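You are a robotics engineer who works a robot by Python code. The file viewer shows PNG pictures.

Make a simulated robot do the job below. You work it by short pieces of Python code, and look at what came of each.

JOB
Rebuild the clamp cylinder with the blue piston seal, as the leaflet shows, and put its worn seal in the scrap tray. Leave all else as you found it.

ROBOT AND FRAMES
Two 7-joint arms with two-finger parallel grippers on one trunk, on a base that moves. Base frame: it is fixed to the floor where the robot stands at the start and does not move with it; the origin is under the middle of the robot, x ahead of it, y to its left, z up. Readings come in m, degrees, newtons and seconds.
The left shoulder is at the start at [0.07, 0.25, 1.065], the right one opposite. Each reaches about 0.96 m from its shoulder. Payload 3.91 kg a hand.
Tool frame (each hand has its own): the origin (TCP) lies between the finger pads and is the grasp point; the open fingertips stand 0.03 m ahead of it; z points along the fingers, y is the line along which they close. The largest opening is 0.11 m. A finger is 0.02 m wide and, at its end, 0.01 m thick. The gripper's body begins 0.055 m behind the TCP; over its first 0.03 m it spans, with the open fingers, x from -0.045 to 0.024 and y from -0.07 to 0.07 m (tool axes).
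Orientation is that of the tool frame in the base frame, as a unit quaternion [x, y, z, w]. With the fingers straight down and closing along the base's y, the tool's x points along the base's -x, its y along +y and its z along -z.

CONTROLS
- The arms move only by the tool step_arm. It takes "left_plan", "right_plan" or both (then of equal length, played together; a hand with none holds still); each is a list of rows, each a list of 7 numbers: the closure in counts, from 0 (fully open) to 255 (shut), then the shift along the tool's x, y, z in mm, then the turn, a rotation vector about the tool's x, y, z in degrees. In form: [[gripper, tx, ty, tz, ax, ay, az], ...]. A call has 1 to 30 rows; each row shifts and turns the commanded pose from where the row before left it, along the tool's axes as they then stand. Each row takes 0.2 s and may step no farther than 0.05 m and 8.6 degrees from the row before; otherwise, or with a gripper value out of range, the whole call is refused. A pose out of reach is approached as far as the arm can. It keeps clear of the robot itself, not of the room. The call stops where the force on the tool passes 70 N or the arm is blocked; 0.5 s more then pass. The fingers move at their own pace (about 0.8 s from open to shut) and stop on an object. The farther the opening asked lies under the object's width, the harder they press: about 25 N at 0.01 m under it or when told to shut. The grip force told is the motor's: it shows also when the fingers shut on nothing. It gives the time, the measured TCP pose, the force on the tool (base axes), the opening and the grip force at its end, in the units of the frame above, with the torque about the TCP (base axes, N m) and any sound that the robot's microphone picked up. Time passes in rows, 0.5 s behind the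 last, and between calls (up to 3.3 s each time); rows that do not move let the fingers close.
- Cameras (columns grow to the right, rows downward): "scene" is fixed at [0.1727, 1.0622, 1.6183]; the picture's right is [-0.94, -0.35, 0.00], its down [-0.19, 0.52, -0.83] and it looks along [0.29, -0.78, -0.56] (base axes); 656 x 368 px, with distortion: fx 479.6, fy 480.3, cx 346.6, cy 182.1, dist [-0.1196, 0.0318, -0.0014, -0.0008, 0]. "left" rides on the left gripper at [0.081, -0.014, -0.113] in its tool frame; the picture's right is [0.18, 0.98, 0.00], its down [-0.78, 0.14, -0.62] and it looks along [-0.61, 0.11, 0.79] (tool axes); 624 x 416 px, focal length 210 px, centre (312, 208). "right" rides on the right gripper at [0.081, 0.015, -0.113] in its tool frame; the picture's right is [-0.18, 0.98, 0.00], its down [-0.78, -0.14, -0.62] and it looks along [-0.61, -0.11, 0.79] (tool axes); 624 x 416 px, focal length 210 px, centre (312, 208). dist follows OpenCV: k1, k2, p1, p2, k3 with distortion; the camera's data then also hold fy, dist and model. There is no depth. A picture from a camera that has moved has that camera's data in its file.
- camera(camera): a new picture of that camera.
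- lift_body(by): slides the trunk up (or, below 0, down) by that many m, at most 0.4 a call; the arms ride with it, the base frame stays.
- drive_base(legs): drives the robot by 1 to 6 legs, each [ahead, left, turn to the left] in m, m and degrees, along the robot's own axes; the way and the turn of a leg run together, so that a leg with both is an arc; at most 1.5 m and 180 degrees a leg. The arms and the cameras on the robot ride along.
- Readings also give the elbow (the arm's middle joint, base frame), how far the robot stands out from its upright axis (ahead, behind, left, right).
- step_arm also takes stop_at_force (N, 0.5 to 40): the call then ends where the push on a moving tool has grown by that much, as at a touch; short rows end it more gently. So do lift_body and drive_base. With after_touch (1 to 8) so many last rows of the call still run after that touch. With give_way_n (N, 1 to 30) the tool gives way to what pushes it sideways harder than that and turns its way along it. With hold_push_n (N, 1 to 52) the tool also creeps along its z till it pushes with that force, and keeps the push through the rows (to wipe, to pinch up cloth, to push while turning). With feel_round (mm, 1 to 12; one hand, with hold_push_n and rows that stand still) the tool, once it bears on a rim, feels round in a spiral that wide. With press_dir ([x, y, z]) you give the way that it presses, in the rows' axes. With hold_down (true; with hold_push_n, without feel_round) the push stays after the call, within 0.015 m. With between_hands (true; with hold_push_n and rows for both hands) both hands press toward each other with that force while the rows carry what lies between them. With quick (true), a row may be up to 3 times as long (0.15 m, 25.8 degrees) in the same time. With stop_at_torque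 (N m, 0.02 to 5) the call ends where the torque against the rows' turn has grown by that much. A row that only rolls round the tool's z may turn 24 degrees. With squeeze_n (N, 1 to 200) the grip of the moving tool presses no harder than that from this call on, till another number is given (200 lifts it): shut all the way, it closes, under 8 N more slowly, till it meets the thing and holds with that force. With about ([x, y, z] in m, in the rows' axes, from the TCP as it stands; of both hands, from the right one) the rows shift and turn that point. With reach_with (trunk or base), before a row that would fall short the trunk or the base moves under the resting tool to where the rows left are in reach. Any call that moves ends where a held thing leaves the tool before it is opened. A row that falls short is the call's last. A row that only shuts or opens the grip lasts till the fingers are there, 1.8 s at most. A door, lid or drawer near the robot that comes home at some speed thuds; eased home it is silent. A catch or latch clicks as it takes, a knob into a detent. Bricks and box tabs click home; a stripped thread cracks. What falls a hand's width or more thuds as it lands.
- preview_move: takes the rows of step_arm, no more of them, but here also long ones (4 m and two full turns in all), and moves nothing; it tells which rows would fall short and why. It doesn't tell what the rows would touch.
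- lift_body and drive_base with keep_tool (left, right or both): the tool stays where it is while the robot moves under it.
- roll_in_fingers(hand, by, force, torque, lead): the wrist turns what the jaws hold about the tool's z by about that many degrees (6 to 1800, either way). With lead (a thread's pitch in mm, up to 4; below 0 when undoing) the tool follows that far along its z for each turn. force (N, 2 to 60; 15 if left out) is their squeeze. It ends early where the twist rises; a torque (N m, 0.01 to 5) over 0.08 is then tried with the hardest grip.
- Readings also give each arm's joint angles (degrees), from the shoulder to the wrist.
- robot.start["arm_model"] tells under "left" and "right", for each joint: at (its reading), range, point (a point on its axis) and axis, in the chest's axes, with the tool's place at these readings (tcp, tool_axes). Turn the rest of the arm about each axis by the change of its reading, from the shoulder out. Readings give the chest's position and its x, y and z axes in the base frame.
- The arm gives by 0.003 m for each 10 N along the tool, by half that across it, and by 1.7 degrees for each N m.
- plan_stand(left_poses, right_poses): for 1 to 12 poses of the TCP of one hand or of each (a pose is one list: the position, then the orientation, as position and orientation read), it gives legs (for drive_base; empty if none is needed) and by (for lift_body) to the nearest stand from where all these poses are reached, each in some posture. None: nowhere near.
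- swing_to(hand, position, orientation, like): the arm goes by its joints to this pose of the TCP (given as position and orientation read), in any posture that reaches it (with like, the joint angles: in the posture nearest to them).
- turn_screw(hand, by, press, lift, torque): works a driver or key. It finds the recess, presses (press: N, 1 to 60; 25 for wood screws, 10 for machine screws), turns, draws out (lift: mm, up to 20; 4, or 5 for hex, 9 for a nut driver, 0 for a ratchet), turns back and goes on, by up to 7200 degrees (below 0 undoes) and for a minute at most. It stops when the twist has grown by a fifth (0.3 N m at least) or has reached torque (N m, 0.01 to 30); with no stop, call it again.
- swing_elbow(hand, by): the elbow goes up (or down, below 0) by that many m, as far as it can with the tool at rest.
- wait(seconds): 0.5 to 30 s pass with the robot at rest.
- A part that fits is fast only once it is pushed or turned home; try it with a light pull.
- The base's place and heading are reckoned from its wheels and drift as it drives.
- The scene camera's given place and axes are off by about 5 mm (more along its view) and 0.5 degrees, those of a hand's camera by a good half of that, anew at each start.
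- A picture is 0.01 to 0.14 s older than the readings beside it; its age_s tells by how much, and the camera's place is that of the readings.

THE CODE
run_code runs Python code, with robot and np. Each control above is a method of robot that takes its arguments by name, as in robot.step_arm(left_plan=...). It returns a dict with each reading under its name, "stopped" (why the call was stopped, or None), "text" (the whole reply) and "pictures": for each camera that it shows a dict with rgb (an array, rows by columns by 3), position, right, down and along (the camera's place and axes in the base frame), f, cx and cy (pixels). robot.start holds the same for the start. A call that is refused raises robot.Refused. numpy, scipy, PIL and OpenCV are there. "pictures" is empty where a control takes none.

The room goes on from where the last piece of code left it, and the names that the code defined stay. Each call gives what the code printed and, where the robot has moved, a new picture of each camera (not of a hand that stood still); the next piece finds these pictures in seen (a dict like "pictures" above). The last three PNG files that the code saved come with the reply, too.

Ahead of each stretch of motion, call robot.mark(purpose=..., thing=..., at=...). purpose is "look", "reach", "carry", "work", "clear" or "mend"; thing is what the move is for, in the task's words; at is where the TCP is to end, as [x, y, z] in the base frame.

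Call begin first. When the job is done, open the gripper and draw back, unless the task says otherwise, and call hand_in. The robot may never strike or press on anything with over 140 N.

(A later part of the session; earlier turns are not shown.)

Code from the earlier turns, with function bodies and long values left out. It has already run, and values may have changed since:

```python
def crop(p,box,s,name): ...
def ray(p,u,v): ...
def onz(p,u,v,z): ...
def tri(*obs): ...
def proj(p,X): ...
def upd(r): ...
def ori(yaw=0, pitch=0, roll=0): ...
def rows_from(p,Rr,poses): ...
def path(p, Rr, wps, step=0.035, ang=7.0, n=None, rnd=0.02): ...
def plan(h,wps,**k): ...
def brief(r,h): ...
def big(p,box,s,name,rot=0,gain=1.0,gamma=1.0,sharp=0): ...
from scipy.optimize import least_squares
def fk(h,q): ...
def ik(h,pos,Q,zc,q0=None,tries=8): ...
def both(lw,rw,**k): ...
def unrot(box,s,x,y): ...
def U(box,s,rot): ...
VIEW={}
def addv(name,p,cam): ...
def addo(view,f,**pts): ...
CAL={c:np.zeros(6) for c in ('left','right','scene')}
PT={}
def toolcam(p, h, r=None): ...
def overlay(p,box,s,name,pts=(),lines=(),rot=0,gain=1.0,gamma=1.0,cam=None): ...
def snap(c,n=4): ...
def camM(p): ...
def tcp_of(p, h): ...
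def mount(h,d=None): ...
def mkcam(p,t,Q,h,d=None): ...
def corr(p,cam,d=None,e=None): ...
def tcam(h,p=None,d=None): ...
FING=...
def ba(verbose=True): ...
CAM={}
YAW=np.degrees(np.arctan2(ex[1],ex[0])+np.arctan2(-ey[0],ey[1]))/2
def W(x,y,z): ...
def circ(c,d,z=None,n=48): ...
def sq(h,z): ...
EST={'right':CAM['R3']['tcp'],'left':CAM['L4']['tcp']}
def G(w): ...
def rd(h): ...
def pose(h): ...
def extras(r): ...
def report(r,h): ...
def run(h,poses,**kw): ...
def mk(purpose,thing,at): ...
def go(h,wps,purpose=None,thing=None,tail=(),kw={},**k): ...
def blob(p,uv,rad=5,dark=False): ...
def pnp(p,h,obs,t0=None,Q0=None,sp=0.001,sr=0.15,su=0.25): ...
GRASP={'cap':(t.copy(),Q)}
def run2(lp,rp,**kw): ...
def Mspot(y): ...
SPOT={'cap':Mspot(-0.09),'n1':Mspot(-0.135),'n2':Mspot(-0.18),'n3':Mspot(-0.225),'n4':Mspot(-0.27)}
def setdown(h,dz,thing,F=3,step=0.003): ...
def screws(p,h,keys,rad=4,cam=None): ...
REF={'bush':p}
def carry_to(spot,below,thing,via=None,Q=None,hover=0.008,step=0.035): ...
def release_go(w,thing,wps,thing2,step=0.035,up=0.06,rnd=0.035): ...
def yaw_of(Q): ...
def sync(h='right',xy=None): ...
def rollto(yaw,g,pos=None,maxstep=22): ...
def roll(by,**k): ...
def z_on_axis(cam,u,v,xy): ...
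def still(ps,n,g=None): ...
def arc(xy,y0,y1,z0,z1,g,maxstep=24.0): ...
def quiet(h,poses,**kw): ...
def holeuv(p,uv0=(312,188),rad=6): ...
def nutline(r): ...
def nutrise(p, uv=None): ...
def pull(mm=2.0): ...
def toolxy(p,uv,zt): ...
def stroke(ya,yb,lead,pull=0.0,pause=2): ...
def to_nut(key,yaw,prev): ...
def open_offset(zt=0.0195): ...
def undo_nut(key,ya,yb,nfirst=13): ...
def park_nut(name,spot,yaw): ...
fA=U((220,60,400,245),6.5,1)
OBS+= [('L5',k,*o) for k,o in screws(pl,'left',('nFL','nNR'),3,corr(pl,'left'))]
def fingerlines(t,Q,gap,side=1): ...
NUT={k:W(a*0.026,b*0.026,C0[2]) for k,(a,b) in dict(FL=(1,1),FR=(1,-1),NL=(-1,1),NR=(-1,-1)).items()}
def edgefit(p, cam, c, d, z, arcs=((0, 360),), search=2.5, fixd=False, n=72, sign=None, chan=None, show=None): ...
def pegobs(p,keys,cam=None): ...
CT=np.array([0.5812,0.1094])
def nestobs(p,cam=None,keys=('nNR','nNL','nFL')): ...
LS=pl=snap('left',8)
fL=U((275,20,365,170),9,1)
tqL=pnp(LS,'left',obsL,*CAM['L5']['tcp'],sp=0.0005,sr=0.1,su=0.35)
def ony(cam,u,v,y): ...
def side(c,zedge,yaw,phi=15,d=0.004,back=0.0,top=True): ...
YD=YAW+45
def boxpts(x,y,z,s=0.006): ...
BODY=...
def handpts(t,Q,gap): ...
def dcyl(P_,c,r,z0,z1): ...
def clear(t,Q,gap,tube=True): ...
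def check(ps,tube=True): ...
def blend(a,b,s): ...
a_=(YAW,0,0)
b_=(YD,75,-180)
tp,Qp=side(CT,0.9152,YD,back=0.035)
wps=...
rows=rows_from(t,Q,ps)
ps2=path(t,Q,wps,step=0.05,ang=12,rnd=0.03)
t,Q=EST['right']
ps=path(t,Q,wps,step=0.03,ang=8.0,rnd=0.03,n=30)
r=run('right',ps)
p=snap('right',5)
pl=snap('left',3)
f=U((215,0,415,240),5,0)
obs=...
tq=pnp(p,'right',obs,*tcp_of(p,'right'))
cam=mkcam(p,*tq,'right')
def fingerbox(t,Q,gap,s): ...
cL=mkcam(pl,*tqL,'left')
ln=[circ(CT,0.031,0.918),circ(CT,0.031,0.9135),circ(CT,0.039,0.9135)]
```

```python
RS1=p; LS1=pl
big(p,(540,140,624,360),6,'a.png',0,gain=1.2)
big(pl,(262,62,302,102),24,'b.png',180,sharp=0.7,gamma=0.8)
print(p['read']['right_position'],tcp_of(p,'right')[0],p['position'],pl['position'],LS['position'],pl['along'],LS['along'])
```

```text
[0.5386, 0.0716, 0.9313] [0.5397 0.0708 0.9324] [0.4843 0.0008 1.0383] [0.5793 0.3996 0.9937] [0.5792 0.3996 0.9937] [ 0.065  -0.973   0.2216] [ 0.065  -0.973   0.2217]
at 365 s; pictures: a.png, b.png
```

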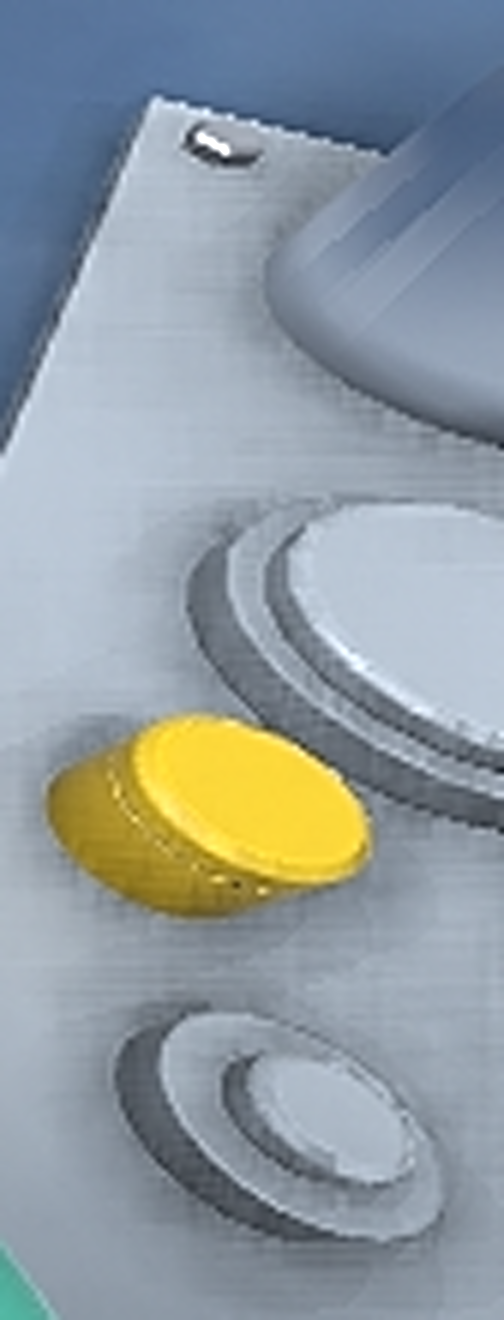

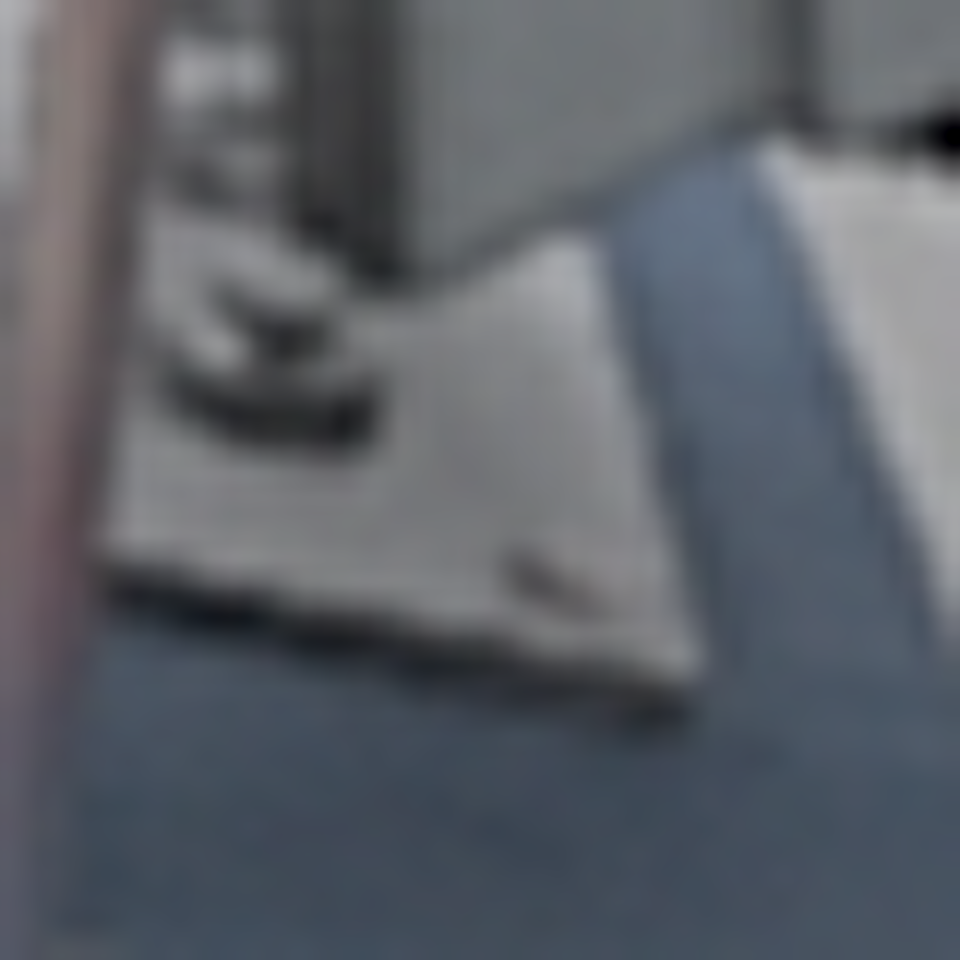

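```python
addv('RS1',RS1,'right')
addo('RS1',U((225,60,375,150),9,0),tNR=(619,394),tFR=(1150,22),tNL=(112,248))
addo('RS1',U((215,0,415,240),5,0),nFR=(890,1027),kNR=(547,1187),jNR=(539,1127),rod=(308,24))
addo('RS1',U((540,140,624,360),6,0),bFL=(225,141),cFL=(154,96),B1=(331,1115))
addo('R10',fA,kNR=(826,882),kNL=(388,968),jNR=(757,836),jNL=(437,898))
addo('R8',U((265,60,435,240),6,1),kNR=(787,713),kNL=(440,781),jNR=(735,677),jNL=(487,726))
addv('LS',LS,'left'); addo('LS',fL,tFL=(296,122),tFR=(343,118),jNL=(535,1172),kNL=(607,1228),nNR=(655,1055))
addo('LS',U((262,62,302,102),24,1),cNL=(712,672),bNL=(555,572))
OBS+= [('LS',k,*o) for k,o in screws(LS,'left',('nFL',),3,CAM['L5'])]
TIP={'left':0.03,'right':0.03}
def ba(verbose=True):
    names=sorted({o[1] for o in OBS if sum(1 for z in OBS if z[1]==o[1])>1}); vs=list(VIEW)
    X0=[tri(*[(corr(*VIEW[v]),u,w) for v,k,u,w in OBS if k==n])[0] for n in names]
    cams=['left','right','scene']
    x0=np.r_[np.concatenate([CAL[c] for c in cams]),np.zeros(6*len(vs)),np.ravel(X0),0.03]
    ob={v:[(names.index(k),u,w) for vv,k,u,w in OBS if vv==v and k in names] for v in vs}
    def f(x,det=False):
        X=x[18+6*len(vs):-1].reshape(-1,3); out=[]; dd={}
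        for i,v in enumerate(vs):
            p,c=VIEW[v]; j=cams.index(c); q=corr(p,c,x[6*j:6*j+6],x[18+6*i:24+6*i])
            if not ob[v]: continue
            a=np.array(ob[v]); e=proj(q,X[a[:,0].astype(int)])-a[:,1:]; out.append(e.ravel()/0.3); dd[v]=(a[:,0],e)
        if det: return dd
        for h,(Xf,uf) in FING.items():
            j=cams.index(h); Xf=Xf.copy(); Xf[:,2]=x[-1]; out.append((proj(tcam(h,None,x[6*j:6*j+6]),Xf)-uf).ravel()/0.35)
        out.append(x[:18]/np.r_[[.003]*3,[.005]*3,[.003]*3,[.005]*3,[.005]*3,[.009]*3]); out.append([(x[-1]-.03)/.003])
        out.append(x[18:18+6*len(vs)]/np.tile([.0006]*3+[.0018]*3,len(vs)))
        return np.concatenate(out)
    o=least_squares(f,x0,loss='soft_l1',f_scale=2,x_scale=0.001)
    sd=np.sqrt(np.diag(np.linalg.inv(o.jac.T@o.jac))); print('tip',o.x[-1],sd[-1]); TIP['z']=o.x[-1]
    for j,c in enumerate(cams):
        CAL[c]=o.x[6*j:6*j+6]; print(c,(CAL[c][:3]*1000).round(1),np.degrees(CAL[c][3:]).round(2),'sd',(sd[6*j:6*j+3]*1000).round(1),np.degrees(sd[6*j+3:6*j+6]).round(2))
    PT.update(dict(zip(names,o.x[18+6*len(vs):-1].reshape(-1,3))))
    for i,v in enumerate(vs):
        if not ob[v]: continue
        ix,e=f(o.x,True)[v]; k=np.argmax(np.linalg.norm(e,axis=1)); d=o.x[18+6*i:24+6*i]
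        CAM[v]=corr(*VIEW[v],None,d)
        print(v,'rms',np.sqrt((e**2).mean()).round(2),'worst',names[int(ix[k])],e[k].round(1),(d[:3]*1000).round(1),np.degrees(d[3:]).round(2))
    if verbose:
        for n in names: print(n,PT[n])
import copy; SAVE=(copy.deepcopy(CAL),copy.deepcopy(PT))
ba(); print(mount('right')[0],mount('left')[0],CAM['RS1']['tcp'][0])
```

```text
tip 0.02766968217320156 0.0005715120841601241
left [-0.5  1.4 -4.6] [-0.05 -0.14  0.01] sd [0.3 0.4 0.5] [0.1  0.09 0.08]
right [ 1.3 -1.3 -1. ] [ 0.01 -0.07 -0.03] sd [0.2 0.4 0.5] [0.05 0.05 0.05]
scene [1.2 2.  2.8] [-0.19 -0.17  0.24] sd [2.9 2.9 3.6] [0.12 0.12 0.17]
R0 rms 0.29 worst B2 [-0.1  0.7] [0.1 0.1 0.2] [-0.01 -0.02  0.05]
R1 rms 0.23 worst A3 [-0.2  0.7] [-0.3 -0.5 -0.1] [ 0.   -0.04 -0.01]
R2 rms 0.15 worst B3 [ 0.3 -0.4] [-0.1  0.4 -0.6] [-0.05 -0.02 -0.01]
R3 rms 0.22 worst nNR [-0.1 -0.6] [-0.1 -0.2  0.5] [-0.07  0.04  0.11]
L0 rms 0.31 worst bNL [-1.1  0.1] [-0.  -0.4  0.9] [ 0.03 -0.01  0.08]
L4 rms 0.2 worst cNL [0.3 0.3] [ 0.2 -0.7 -0.7] [-0.03  0.05  0.07]
S rms 0.19 worst A4 [0.  0.5] [-0.  0. -0.] [-0.  0.  0.]
R4 rms 0.23 worst nFL [-0.  -0.6] [0.5 0.5 0. ] [ 0.01 -0.06  0.02]
R6 rms 0.35 worst nFL [ 0.  -0.7] [-0.3 -0.1 -0.6] [-0.02 -0.14  0.07]
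R8 rms 0.21 worst nNR [-0.   0.5] [ 0.6 -0.2  0.5] [ 0.04 -0.03 -0.06]
R7 rms 0.18 worst A3 [-0.  -0.3] [-0.2 -0.2  0.2] [0.   0.   0.04]
R5 rms 0.12 worst nFR [0.  0.2] [ 0.1 -0.2  0.1] [ 0.02 -0.01 -0.08]
R9 rms 0.15 worst cNL [-0.3 -0.1] [-0.2  1.3 -0.3] [ 0.01  0.05 -0.01]
R10 rms 0.27 worst nNR [-0.1 -0.7] [ 0.2  0.2 -0.6] [-0.03  0.1   0.08]
R11 rms 0.21 worst nNR [ 0.3 -0.3] [ 0.3 -0.9 -0. ] [0.03 0.13 0.03]
R12 rms 0.29 worst nNL [-0.1  0.5] [0.5 0.7 0.9] [ 0.01 -0.05 -0.04]
L5 rms 0.43 worst tNL [-0.5 -1.1] [-0.3  0.1 -0.1] [-0.01 -0.19 -0.04]
RS1 rms 0.19 worst tNR [-0.4  0.3] [-1.   0.5 -0.3] [ 0.31  0.12 -0.07]
LS rms 0.4 worst nFL [1.  0.6] [-0.  -0.   0.3] [ 0.04 -0.04 -0.12]
A1 [ 0.5202 -0.0978  0.8563]
A2 [ 0.5169 -0.1663  0.8556]
A3 [ 0.5134 -0.2339  0.8565]
A4 [ 0.5097 -0.3023  0.8575]
B1 [ 0.5951 -0.1021  0.8564]
B2 [ 0.5919 -0.17    0.856 ]
B3 [ 0.588  -0.2376  0.8563]
C1 [ 0.6698 -0.1121  0.8559]
C2 [ 0.6657 -0.186   0.8566]
bFL [ 0.767  -0.0811  0.8465]
bFR [ 0.7537 -0.3415  0.8454]
bNL [ 0.4971 -0.0669  0.8474]
bNR [ 0.4836 -0.3268  0.8465]
cFL [ 0.7774 -0.0716  0.8449]
cFR [ 0.7646 -0.3546  0.8421]
cNL [ 0.4879 -0.0566  0.8456]
cNR [ 0.4734 -0.3356  0.8452]
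cap [0.5814 0.1086 1.0243]
jNL [0.557  0.1359 0.8683]
jNR [0.5537 0.0846 0.8699]
kNL [0.5487 0.1454 0.8686]
kNR [0.5447 0.076  0.8688]
nFL [0.6293 0.1664 0.8485]
nFR [0.6232 0.0465 0.8485]
nNL [0.5396 0.1711 0.8485]
nNR [0.5333 0.0514 0.8484]
pFR [0.6341 0.0393 0.8409]
pNL [0.5306 0.1812 0.8442]
rod [0.5821 0.1093 1.019 ]
sock [ 0.7199 -0.3042  0.8614]
tFL [0.6092 0.1337 0.9865]
tFR [0.607  0.082  0.9862]
tNL [0.5575 0.1365 0.9868]
tNR [0.5551 0.0842 0.9867]
uFL [0.6088 0.133  0.9913]
uFR [0.6064 0.0812 0.9907]
uNL [0.5572 0.1356 0.9912]
uNR [0.5543 0.0842 0.9911]
[ 0.0802  0.0151 -0.1121] [ 0.0826 -0.0159 -0.1169] [0.5388 0.0713 0.932 ]
at 365 s; pictures: none, as the robot has not moved
```

```python
ZT=0.0277; ZB=0.845
def side(c,zedge,yaw,phi=15,d=0.004,back=0.0,top=True):
    Q=ori(yaw,90-phi,180 if top else 0)
    t=np.r_[c[:2],zedge]-Q.apply([-0.01 if top else 0.01,0,ZT-d])-back*np.array([np.cos(np.radians(yaw)),np.sin(np.radians(yaw)),0])
    return t,Q
def fingerbox(t,Q,gap,s):
    return [t+Q.apply([(-.01,y,0.006),(-.01,y,ZT),(.01,y,ZT),(.01,y,0.006)]) for y in (s*gap/2,s*(gap/2+.010))]
cL=CAM['LS']; tqL=cL['tcp']; tq=CAM['RS1']['tcp']
for nm,(x,y),r_ in [('or top',(415,655),.0155),('or bot',(410,686),.016),('si top',(405,712),.0195),('si bot',(400,765),.0195),('br top',(398,785),.0195),('br bot',(392,835),.0195),('bk bot',(388,868),.018),('pu bot',(383,925),.0195)]:
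    print(nm,ony(cL,*fL(x,y),0.1094+r_))
cam=CAM['RS1']
for z in (0.9195,0.9205): print('bumper',z,edgefit(RS1,cam,CT,0.032,z,arcs=((-50,20),(65,130)),chan=(1,0,-1)))
CS=np.array([0.582,0.1097])
ln=[circ(CS,0.032,0.920),circ(CS,0.032,0.9155),circ(CS,0.039,0.9145),circ(CS,0.039,0.908),circ(CS,0.039,0.9)]
overlay(LS1,(255,55,345,125),13,'b.png',(),fingerbox(*tq,0.0405,-1)+ln,180,cam=cL)
overlay(RS1,(280,135,350,225),12,'c.png',(),ln,0,cam=cam)
```

```text
or top [0.5815 0.1249 0.9201]
or bot [0.5816 0.1254 0.9163]
si top [0.5817 0.1289 0.9141]
si bot [0.5813 0.1289 0.9078]
br top [0.5811 0.1289 0.9054]
br bot [0.5809 0.1289 0.8995]
bk bot [0.5808 0.1274 0.895 ]
pu bot [0.5803 0.1289 0.889 ]
bumper 0.9195 (array([0.5825, 0.1113]), np.float64(0.03190588408881759), 0.09375988647773754)
bumper 0.9205 (array([0.5817, 0.1104]), np.float64(0.03168550112216911), 0.07322087998711602)
at 365 s; pictures: b.png, c.png
```

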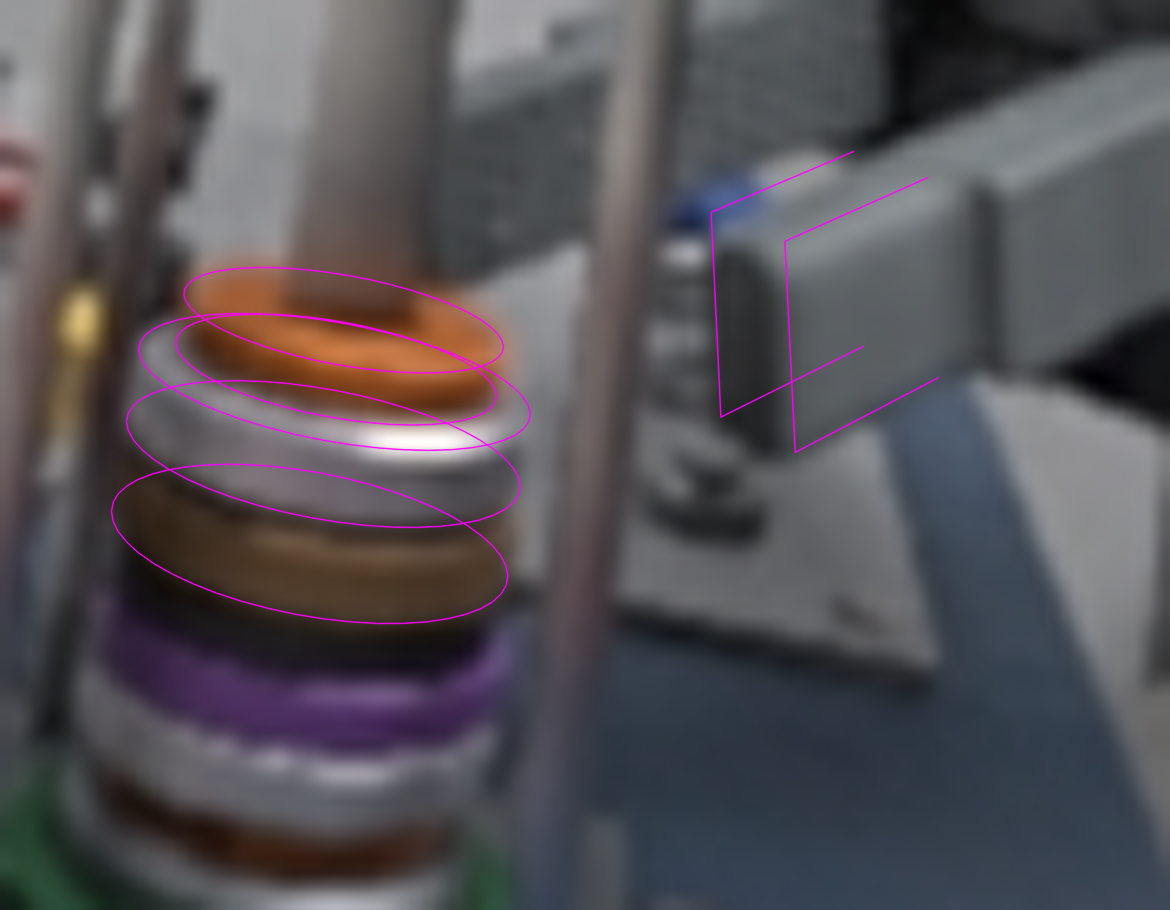

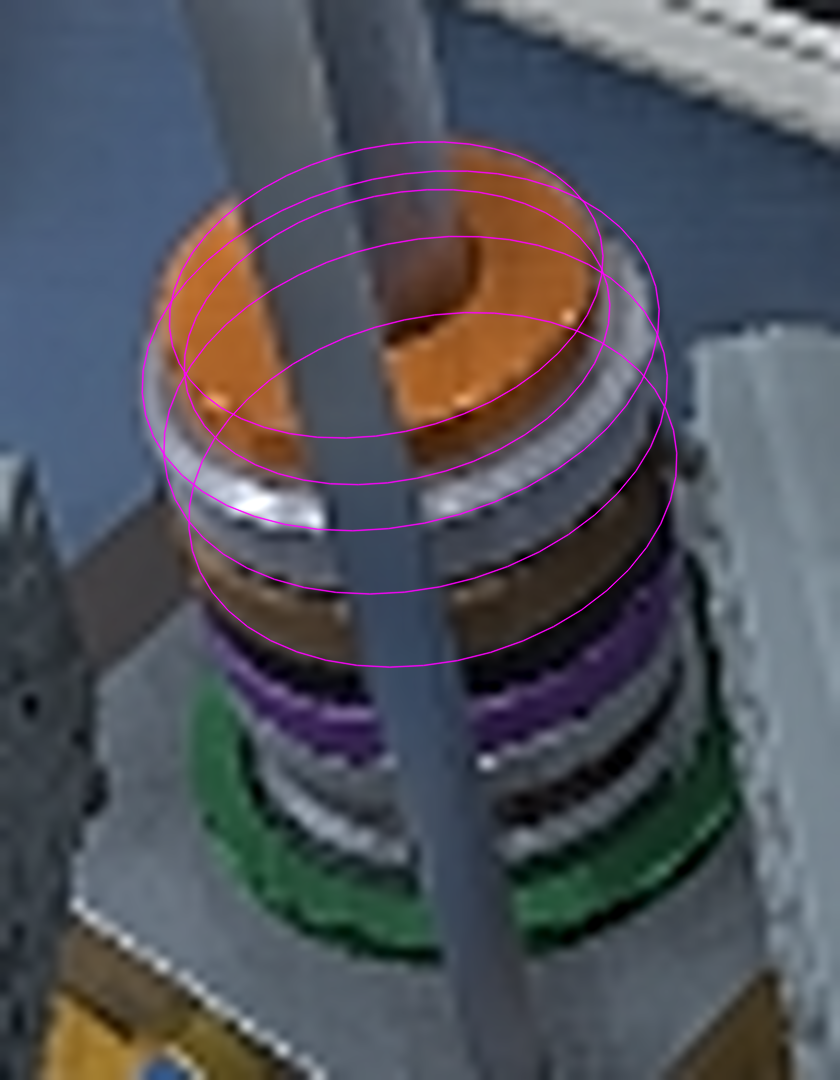

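```python
EST['right']=(tq[0],EST['right'][1])
CB=np.array([0.5817,0.1103])
tg,Qs=side(CB,0.9176,YD,d=0.0035)
r=go('right',[(G(0.04),tg,Qs)],'reach','orange bumper',step=0.008)
p=snap('right',4); pl=snap('left',4); cam=mkcam(p,*EST['right'],'right')
print('bumper',edgefit(p,cam,CB,0.032,0.9205,arcs=((-50,15),(70,130)),chan=(1,0,-1)))
overlay(pl,(265,60,345,125),13,'a.png',(),fingerbox(*EST['right'],0.0405,-1)+ln[:2],180,cam=cL)
overlay(p,(260,135,365,230),10,'b.png',(),[circ(CB,0.032,0.9205)],0,cam=cam)
```

```text
right t=366.8 read [0.5654 0.0964 0.9319] d_est(mm) [-0.8 -0.  -1.6] drot [ 0.09  0.17 -0.17] F [0.2, 0.1, 0.3] T [0.0, 0.0, -0.03] gap 0.0405 grip 0.0 stopped None
bumper (array([0.5819, 0.1105]), np.float64(0.03182586155276526), 0.0833479555807894)
at 367 s; pictures: scene, right, a.png, b.png
```

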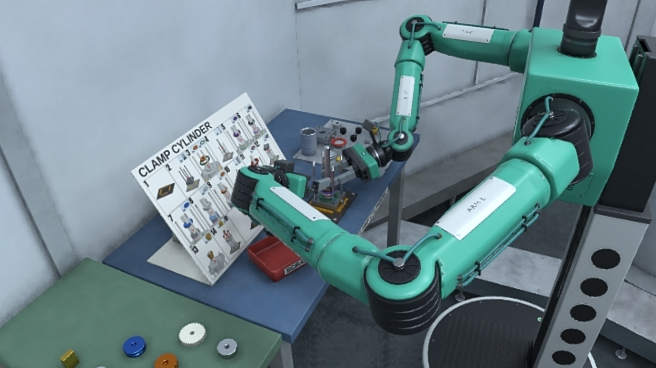

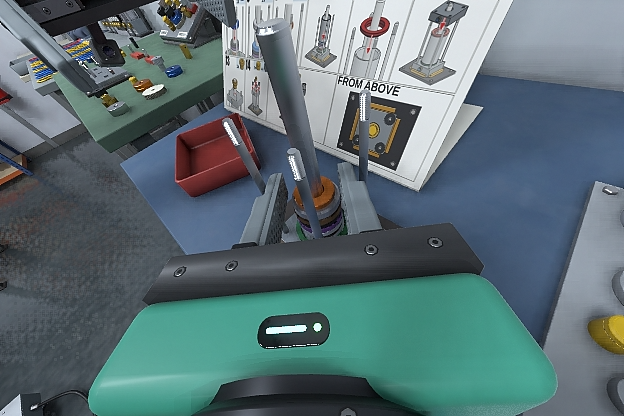

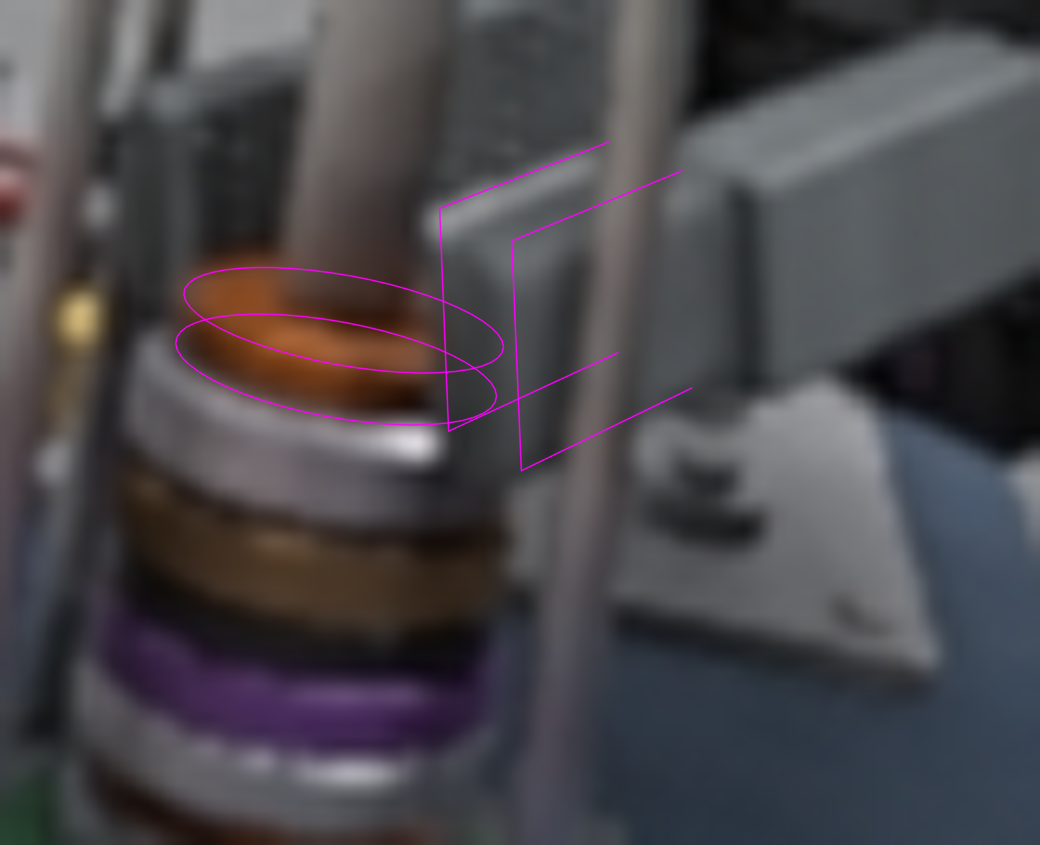

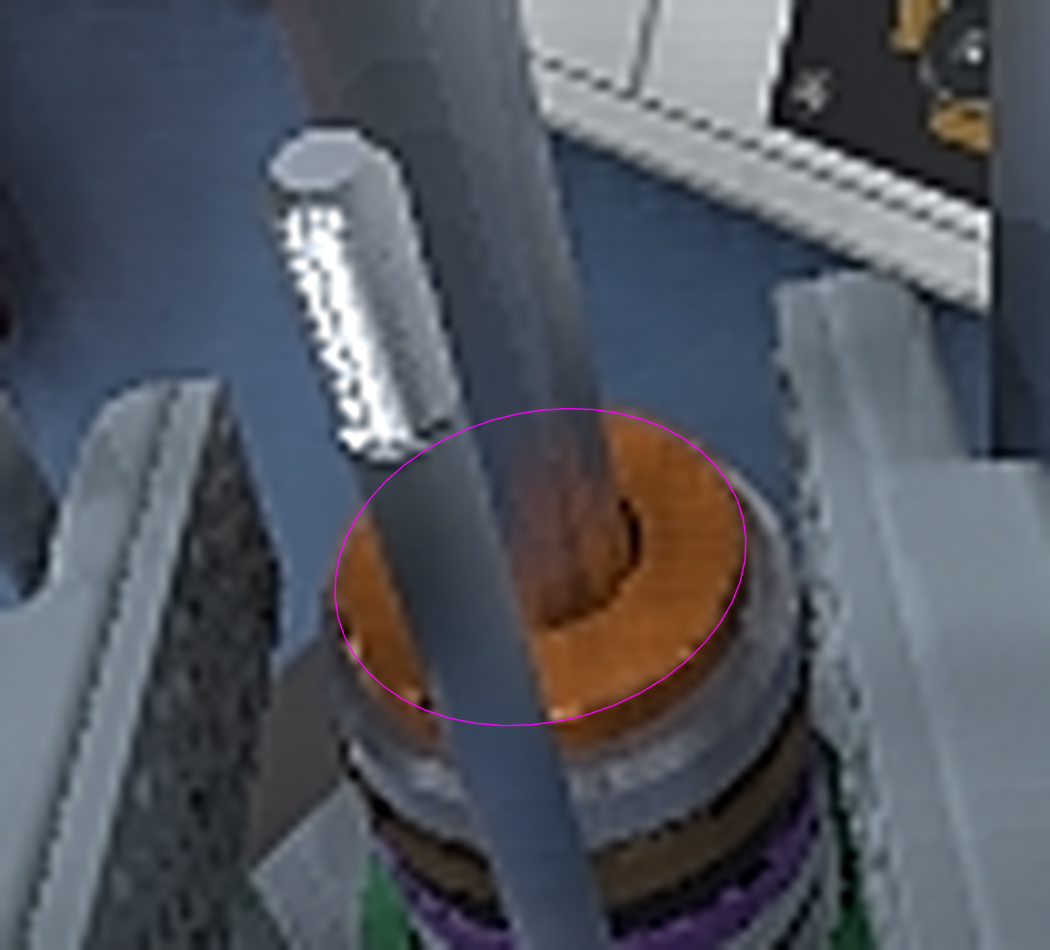

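```python
r=run('right',[(255,tg,Qs)]); GRASP['bump']=EST['right']
p=snap('right',4); REF['bump0']=p; big(p,(260,135,365,230),10,'b.png',0)
```

```text
right t=367.3 read [0.5664 0.097  0.9326] d_est(mm) [ 0.2  0.6 -0.9] drot [ 0.17  0.03 -0.01] F [-0.4, -0.6, 2.8] T [0.04, -0.05, 0.01] gap 0.0303 grip 25.3 stopped None
at 367 s; pictures: scene, right, b.png
```

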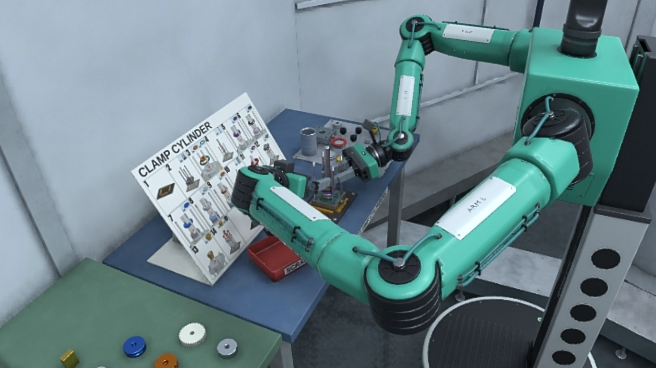

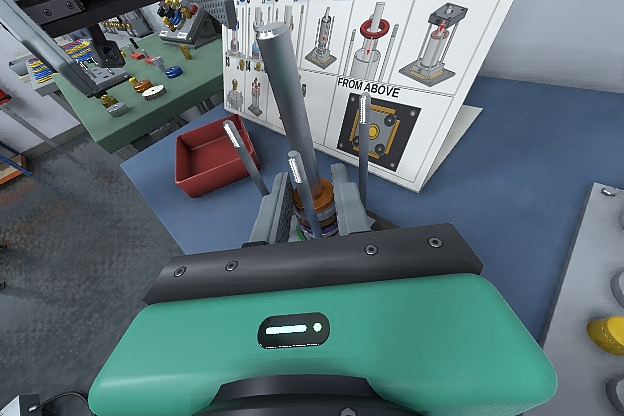

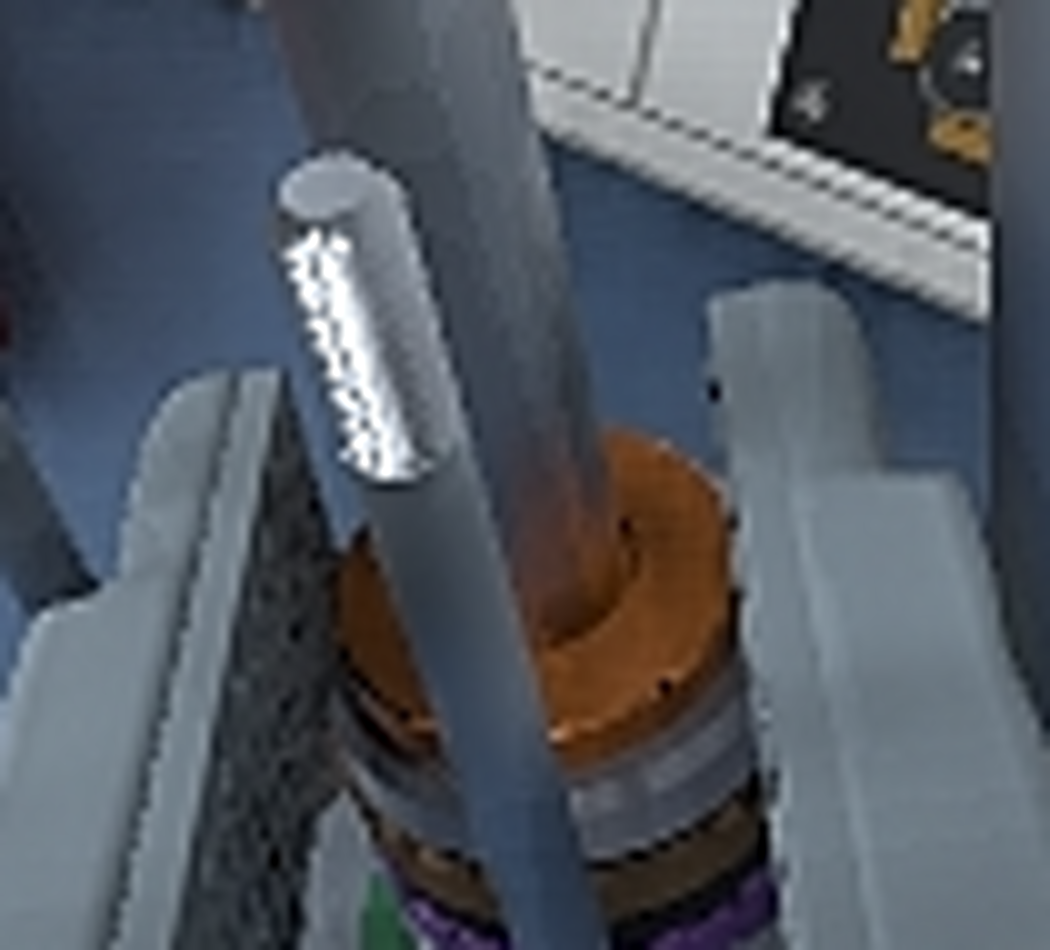

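```python
t,Q=EST['right']
r=go('right',[(255,t+[0.0002,-0.0004,0.113],Q)],'carry','orange bumper',step=0.005,kw=dict(stop_at_force=5))
p=snap('right',4); pl=snap('left',4); REF['bump1']=p
big(p,(260,135,365,230),10,'b.png',0); big(pl,(250,20,370,200),6,'a.png',180)
```

```text
right t=372.4 read [0.5653 0.0962 1.0431] d_est(mm) [-1.1  0.2 -3.4] drot [0.07 0.09 0.1 ] F [-0.5, -0.6, -0.4] T [0.03, -0.02, 0.0] gap 0.0303 grip 25.1 stopped None
at 372 s; pictures: scene, right, b.png, a.png
```

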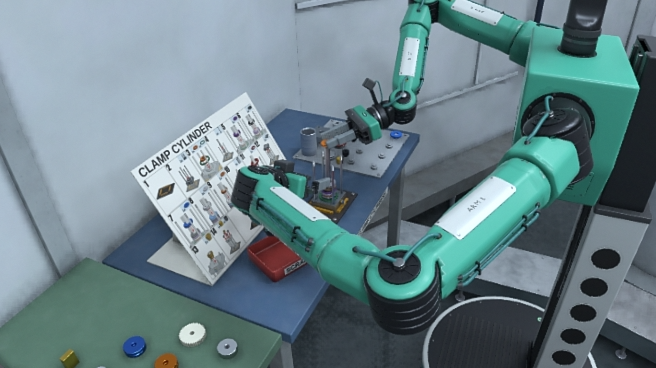

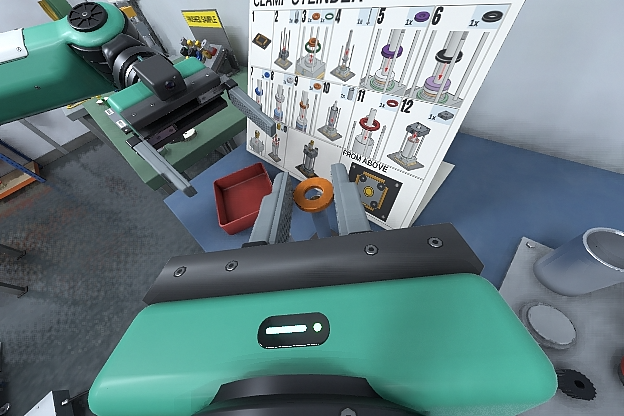

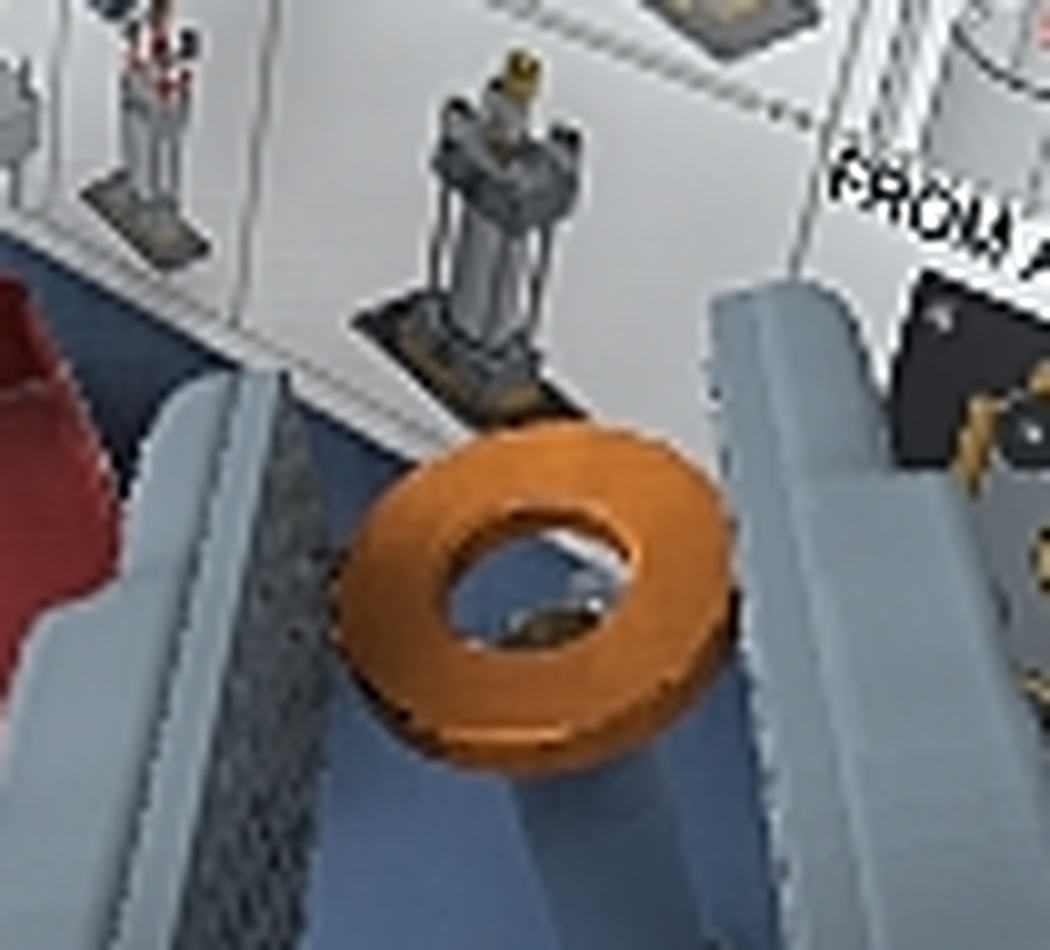

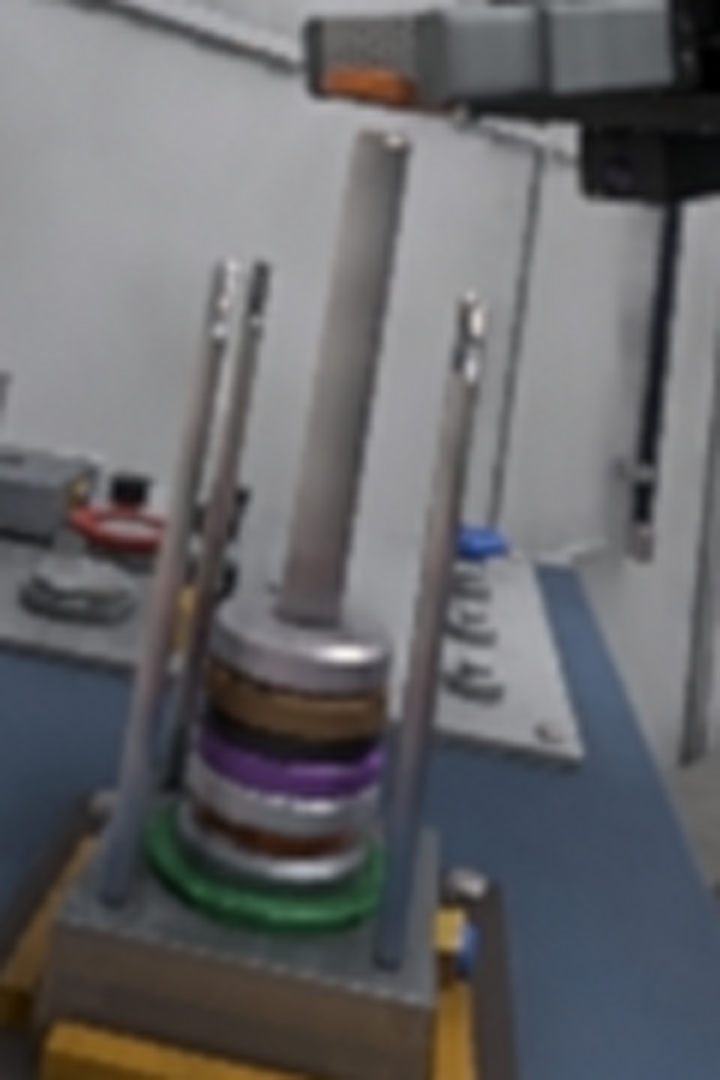

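```python
def handpts(t,Q,gap):
    f=[]
    for s in (1,-1):
        for th,zz in ((.010,(0.006,ZT)),(.0155,(-.055,.006))):
            b=boxpts((-.01,.01),(gap/2,gap/2+th),zz,.003); b[:,1]*=s; f.append(b)
    return t+Q.apply(np.vstack(f)),t+Q.apply(BODY)
def ringfit(p,cam,c,d,z,**k): return edgefit(p,cam,c,d,z,**k)
def inhand(p,t,Q,c0,d,z,**k):
    # centre of the held ring's top face, in tool axes
    cam=mkcam(p,t,Q,'right'); c,dd,e=edgefit(p,cam,c0,d,z,**k); print('  ring fit',c,dd,round(e,2)); return Q.inv().apply(np.r_[c,z]-t)
t1,Q1=side(CB,0.9167,YD,d=0.0035)
HB=inhand(REF['bump1'],t1,Q1,CB,0.0315,0.9205,arcs=((-30,110),),chan=(1,0,-1)); print(HB)
EST['right']=(EST['right'][0]-[0,0,0.002],EST['right'][1])
def at_ring(c,ztop,yaw,H,phi=15):
    Q=ori(yaw,90-phi,180); return np.r_[c[:2],ztop]-Q.apply(H),Q
th,Qh=at_ring(PT['A1'],0.8575+0.005+0.008,YAW,HB)
t,Q=EST['right']; Qm=ori(25,75,180)
wps=[(255,t+[-0.035,-0.05,0.003],ori(36,75,180)),(255,th+[0,0.02,0.09],ori(3,75,180)),(255,th+[0,0,0.035],Qh),(255,th,Qh)]
ps=path(t,Q,wps,step=0.026,rnd=0.035); check(ps); print(len(ps),robot.preview_move(right_plan=rows_from(t,Q,ps))['text'])
mk('carry','orange bumper',th-[0,0,0.012]); r=run('right',ps); print(r['right_joint angles'],r['right_elbow'])
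p=snap('right',4); cam=mkcam(p,*EST['right'],'right')
overlay(p,(180,60,480,245),4.5,'a.png',[PT[k] for k in ('A1','A2','B1','B2','B3','C1','bNL')],[circ(PT['A1'],0.0114)],0,cam=cam)
```

```text
ring fit [0.5801 0.1092] 0.030726938759314548 0.01
[-0.0068 -0.0002  0.0213]
{'f_rod': (15, 0), 'f_table': (27, 12), 'b_table': (24, 12)}
13 every row is in reach
right t=375.6 read [ 0.5003 -0.0974  0.8828] d_est(mm) [-1.1 -0.4  0.2] drot [-0.09 -0.2  -0.02] F [0.1, 0.3, 0.4] T [-0.01, 0.02, 0.0] gap 0.0303 grip 24.6 stopped None
[72.6, 26.6, -122.4, 124.6, -15.2, -105.2, -62.7] [0.4141, -0.4098, 1.0768]
at 376 s; pictures: scene, right, a.png
```

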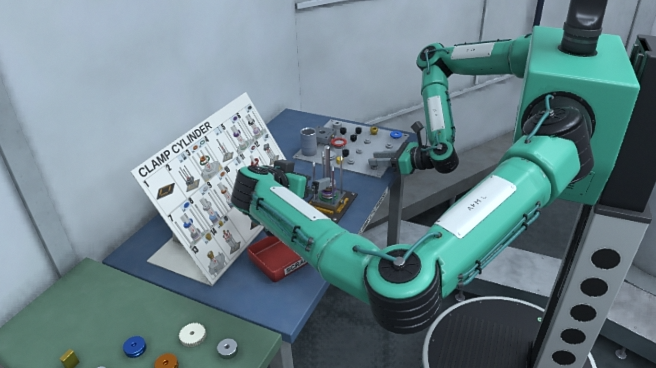

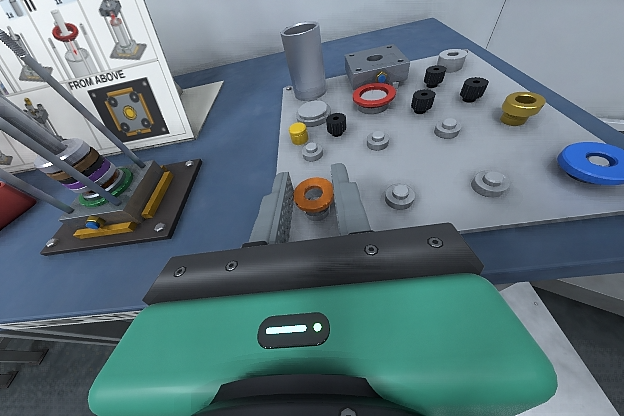

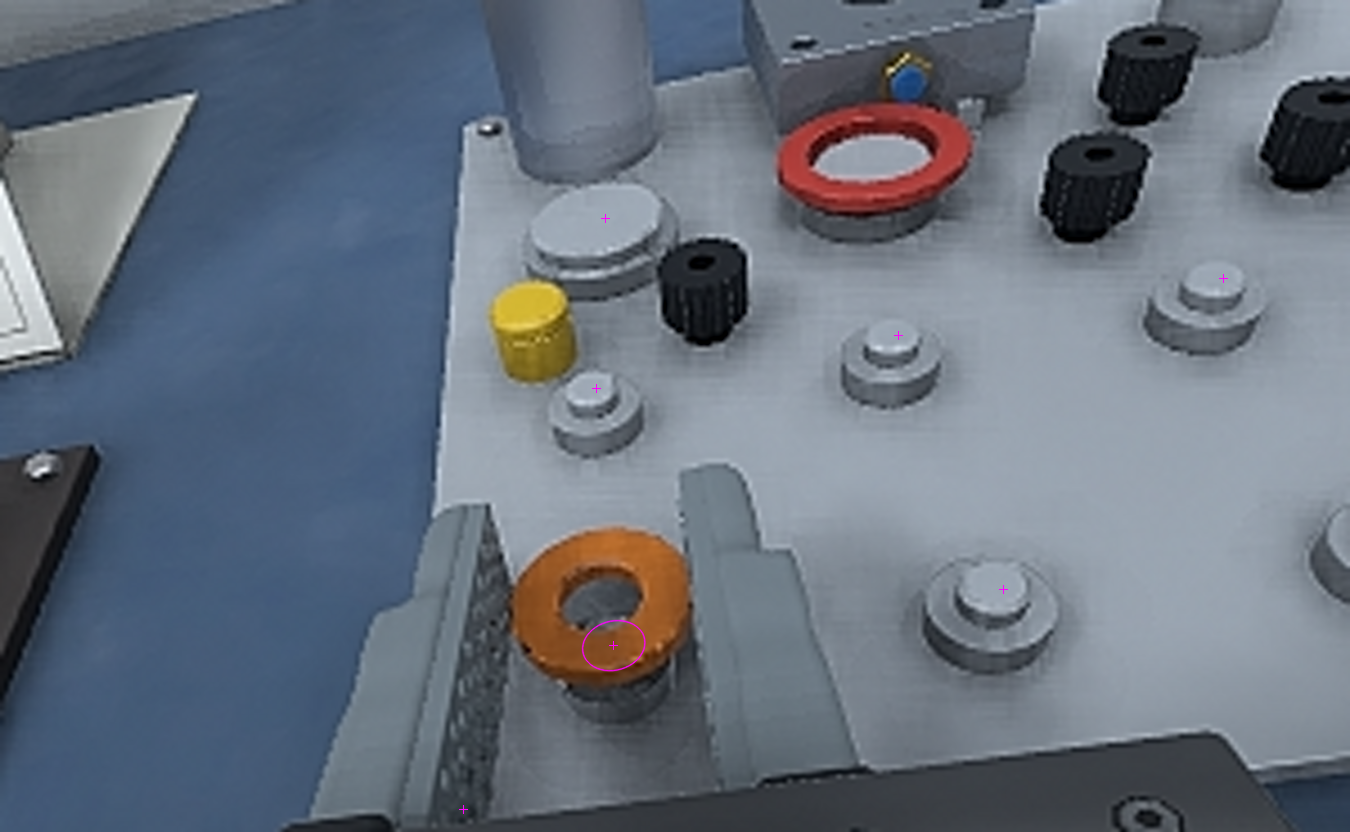

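```python
f=U((180,60,480,245),4.5,0)
obs=[('B1',f(593,385)),('B2',f(892,333)),('B3',f(1215,276)),('A2',f(993,584)),('C1',f(600,218)),('nFR',f(41,463)),('bFL',f(490,127))]+screws(p,'right',('nNR','nNL'),4)
tq=pnp(p,'right',obs,*tcp_of(p,'right')); print(tq[0],EST['right'][0])
RS2=p; addv('RS2',p,'right'); OBS+=[('RS2',k,*o) for k,o in obs]
# true hand pose at the grasp
q=REF['bump0']; g=U((260,135,365,230),10,0)
ob=[('tNR',g(328,188))]+[('rod',(269.6,30.5))]
big(q,(215,10,385,130),7,'a.png',0); big(q,(560,160,624,240),8,'b.png',0)
for z in (0.9205,0.9195,0.9185): print(z,inhand(REF['bump1'],t1,Q1,CB,0.031,z,arcs=((-30,110),),chan=(1,0,-1),fixd=True))
```

```text
pnp d(mm) [-0.46  0.96 -1.51] drot [ 0.07  0.07 -0.29] sd [0.2  0.24 0.2 ] res [-0.4  0.5  0.1  0.1 -0.  -0.2  1.   0.2 -0.   0.1 -0.6  0.5 -0.4  0.   0.  -1.9  0.2 -0.4]
[ 0.5007 -0.0975  0.8825] [ 0.5014 -0.097   0.8826]
  ring fit [0.58  0.109] 0.031 0.06
0.9205 [-0.0069 -0.0002  0.0212]
  ring fit [0.5807 0.1098] 0.031 0.08
0.9195 [-0.0076 -0.0003  0.0224]
  ring fit [0.5814 0.1106] 0.031 0.09
0.9185 [-0.0083 -0.0004  0.0237]
at 376 s; pictures: a.png, b.png
```

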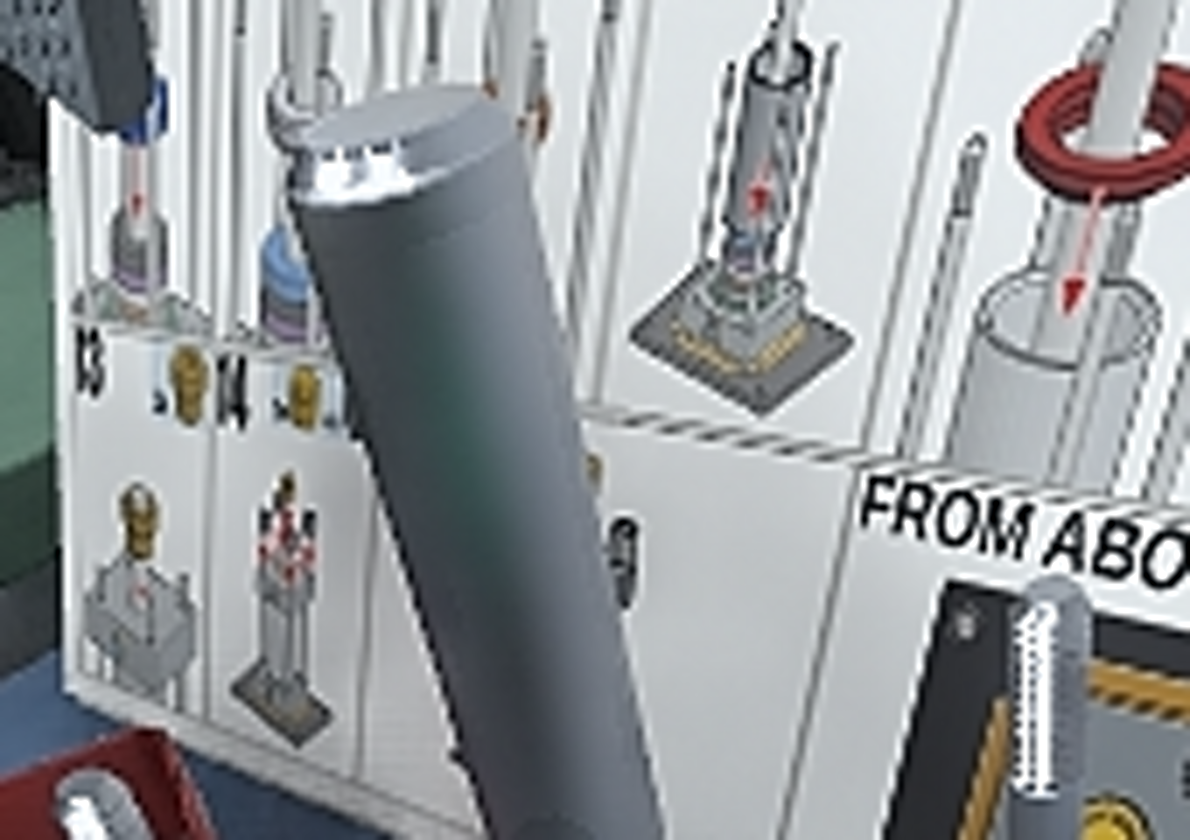

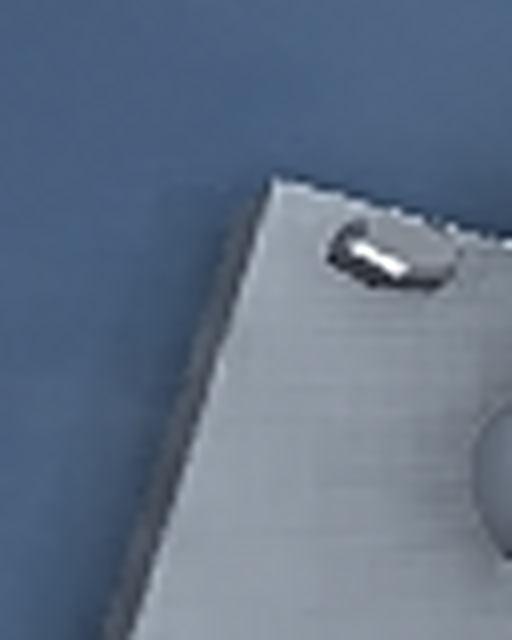

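```python
ga=U((215,10,385,130),7,0); gb=U((560,160,624,240),8,0)
ob=[('tNR',g(328,186)),('tFR',ga(1058,585)),('tNL',ga(90,782)),('cFL',gb(275,178)),('bFL',gb(400,243)),('rod',ga(398,118))]
tg0=pnp(q,'right',ob,*tcp_of(q,'right')); print(tg0[0],GRASP['bump'][0])
for z in (0.9215,0.9205,0.9195): print(z,inhand(REF['bump1'],*tg0,CB,0.031,z,arcs=((-30,110),),chan=(1,0,-1),fixd=True))
addv('RS3',q,'right'); OBS+=[('RS3',k,*o) for k,o in ob if k!='rod']
print(onz(mkcam(q,*tg0,'right'),*ga(398,118),1.0195))
```

```text
pnp d(mm) [ 0.42  0.54 -1.24] drot [ 0.    0.22 -0.21] sd [0.22 0.23 0.13] res [ 0.7 -0.1 -0.4 -0.2 -2.5 -0.3  0.6 -0.4 -0.3  1.2  0.2  0.4]
[0.5677 0.0974 0.9327] [0.5662 0.0964 0.9335]
  ring fit [0.5807 0.1094] 0.031 0.09
0.9215 [-0.0063 -0.0002  0.02  ]
  ring fit [0.5815 0.1102] 0.031 0.09
0.9205 [-0.007  -0.0003  0.0213]
  ring fit [0.5822 0.111 ] 0.031 0.08
0.9195 [-0.0076 -0.0004  0.0226]
[0.581  0.108  1.0195]
at 376 s; pictures: none, as the robot has not moved
```

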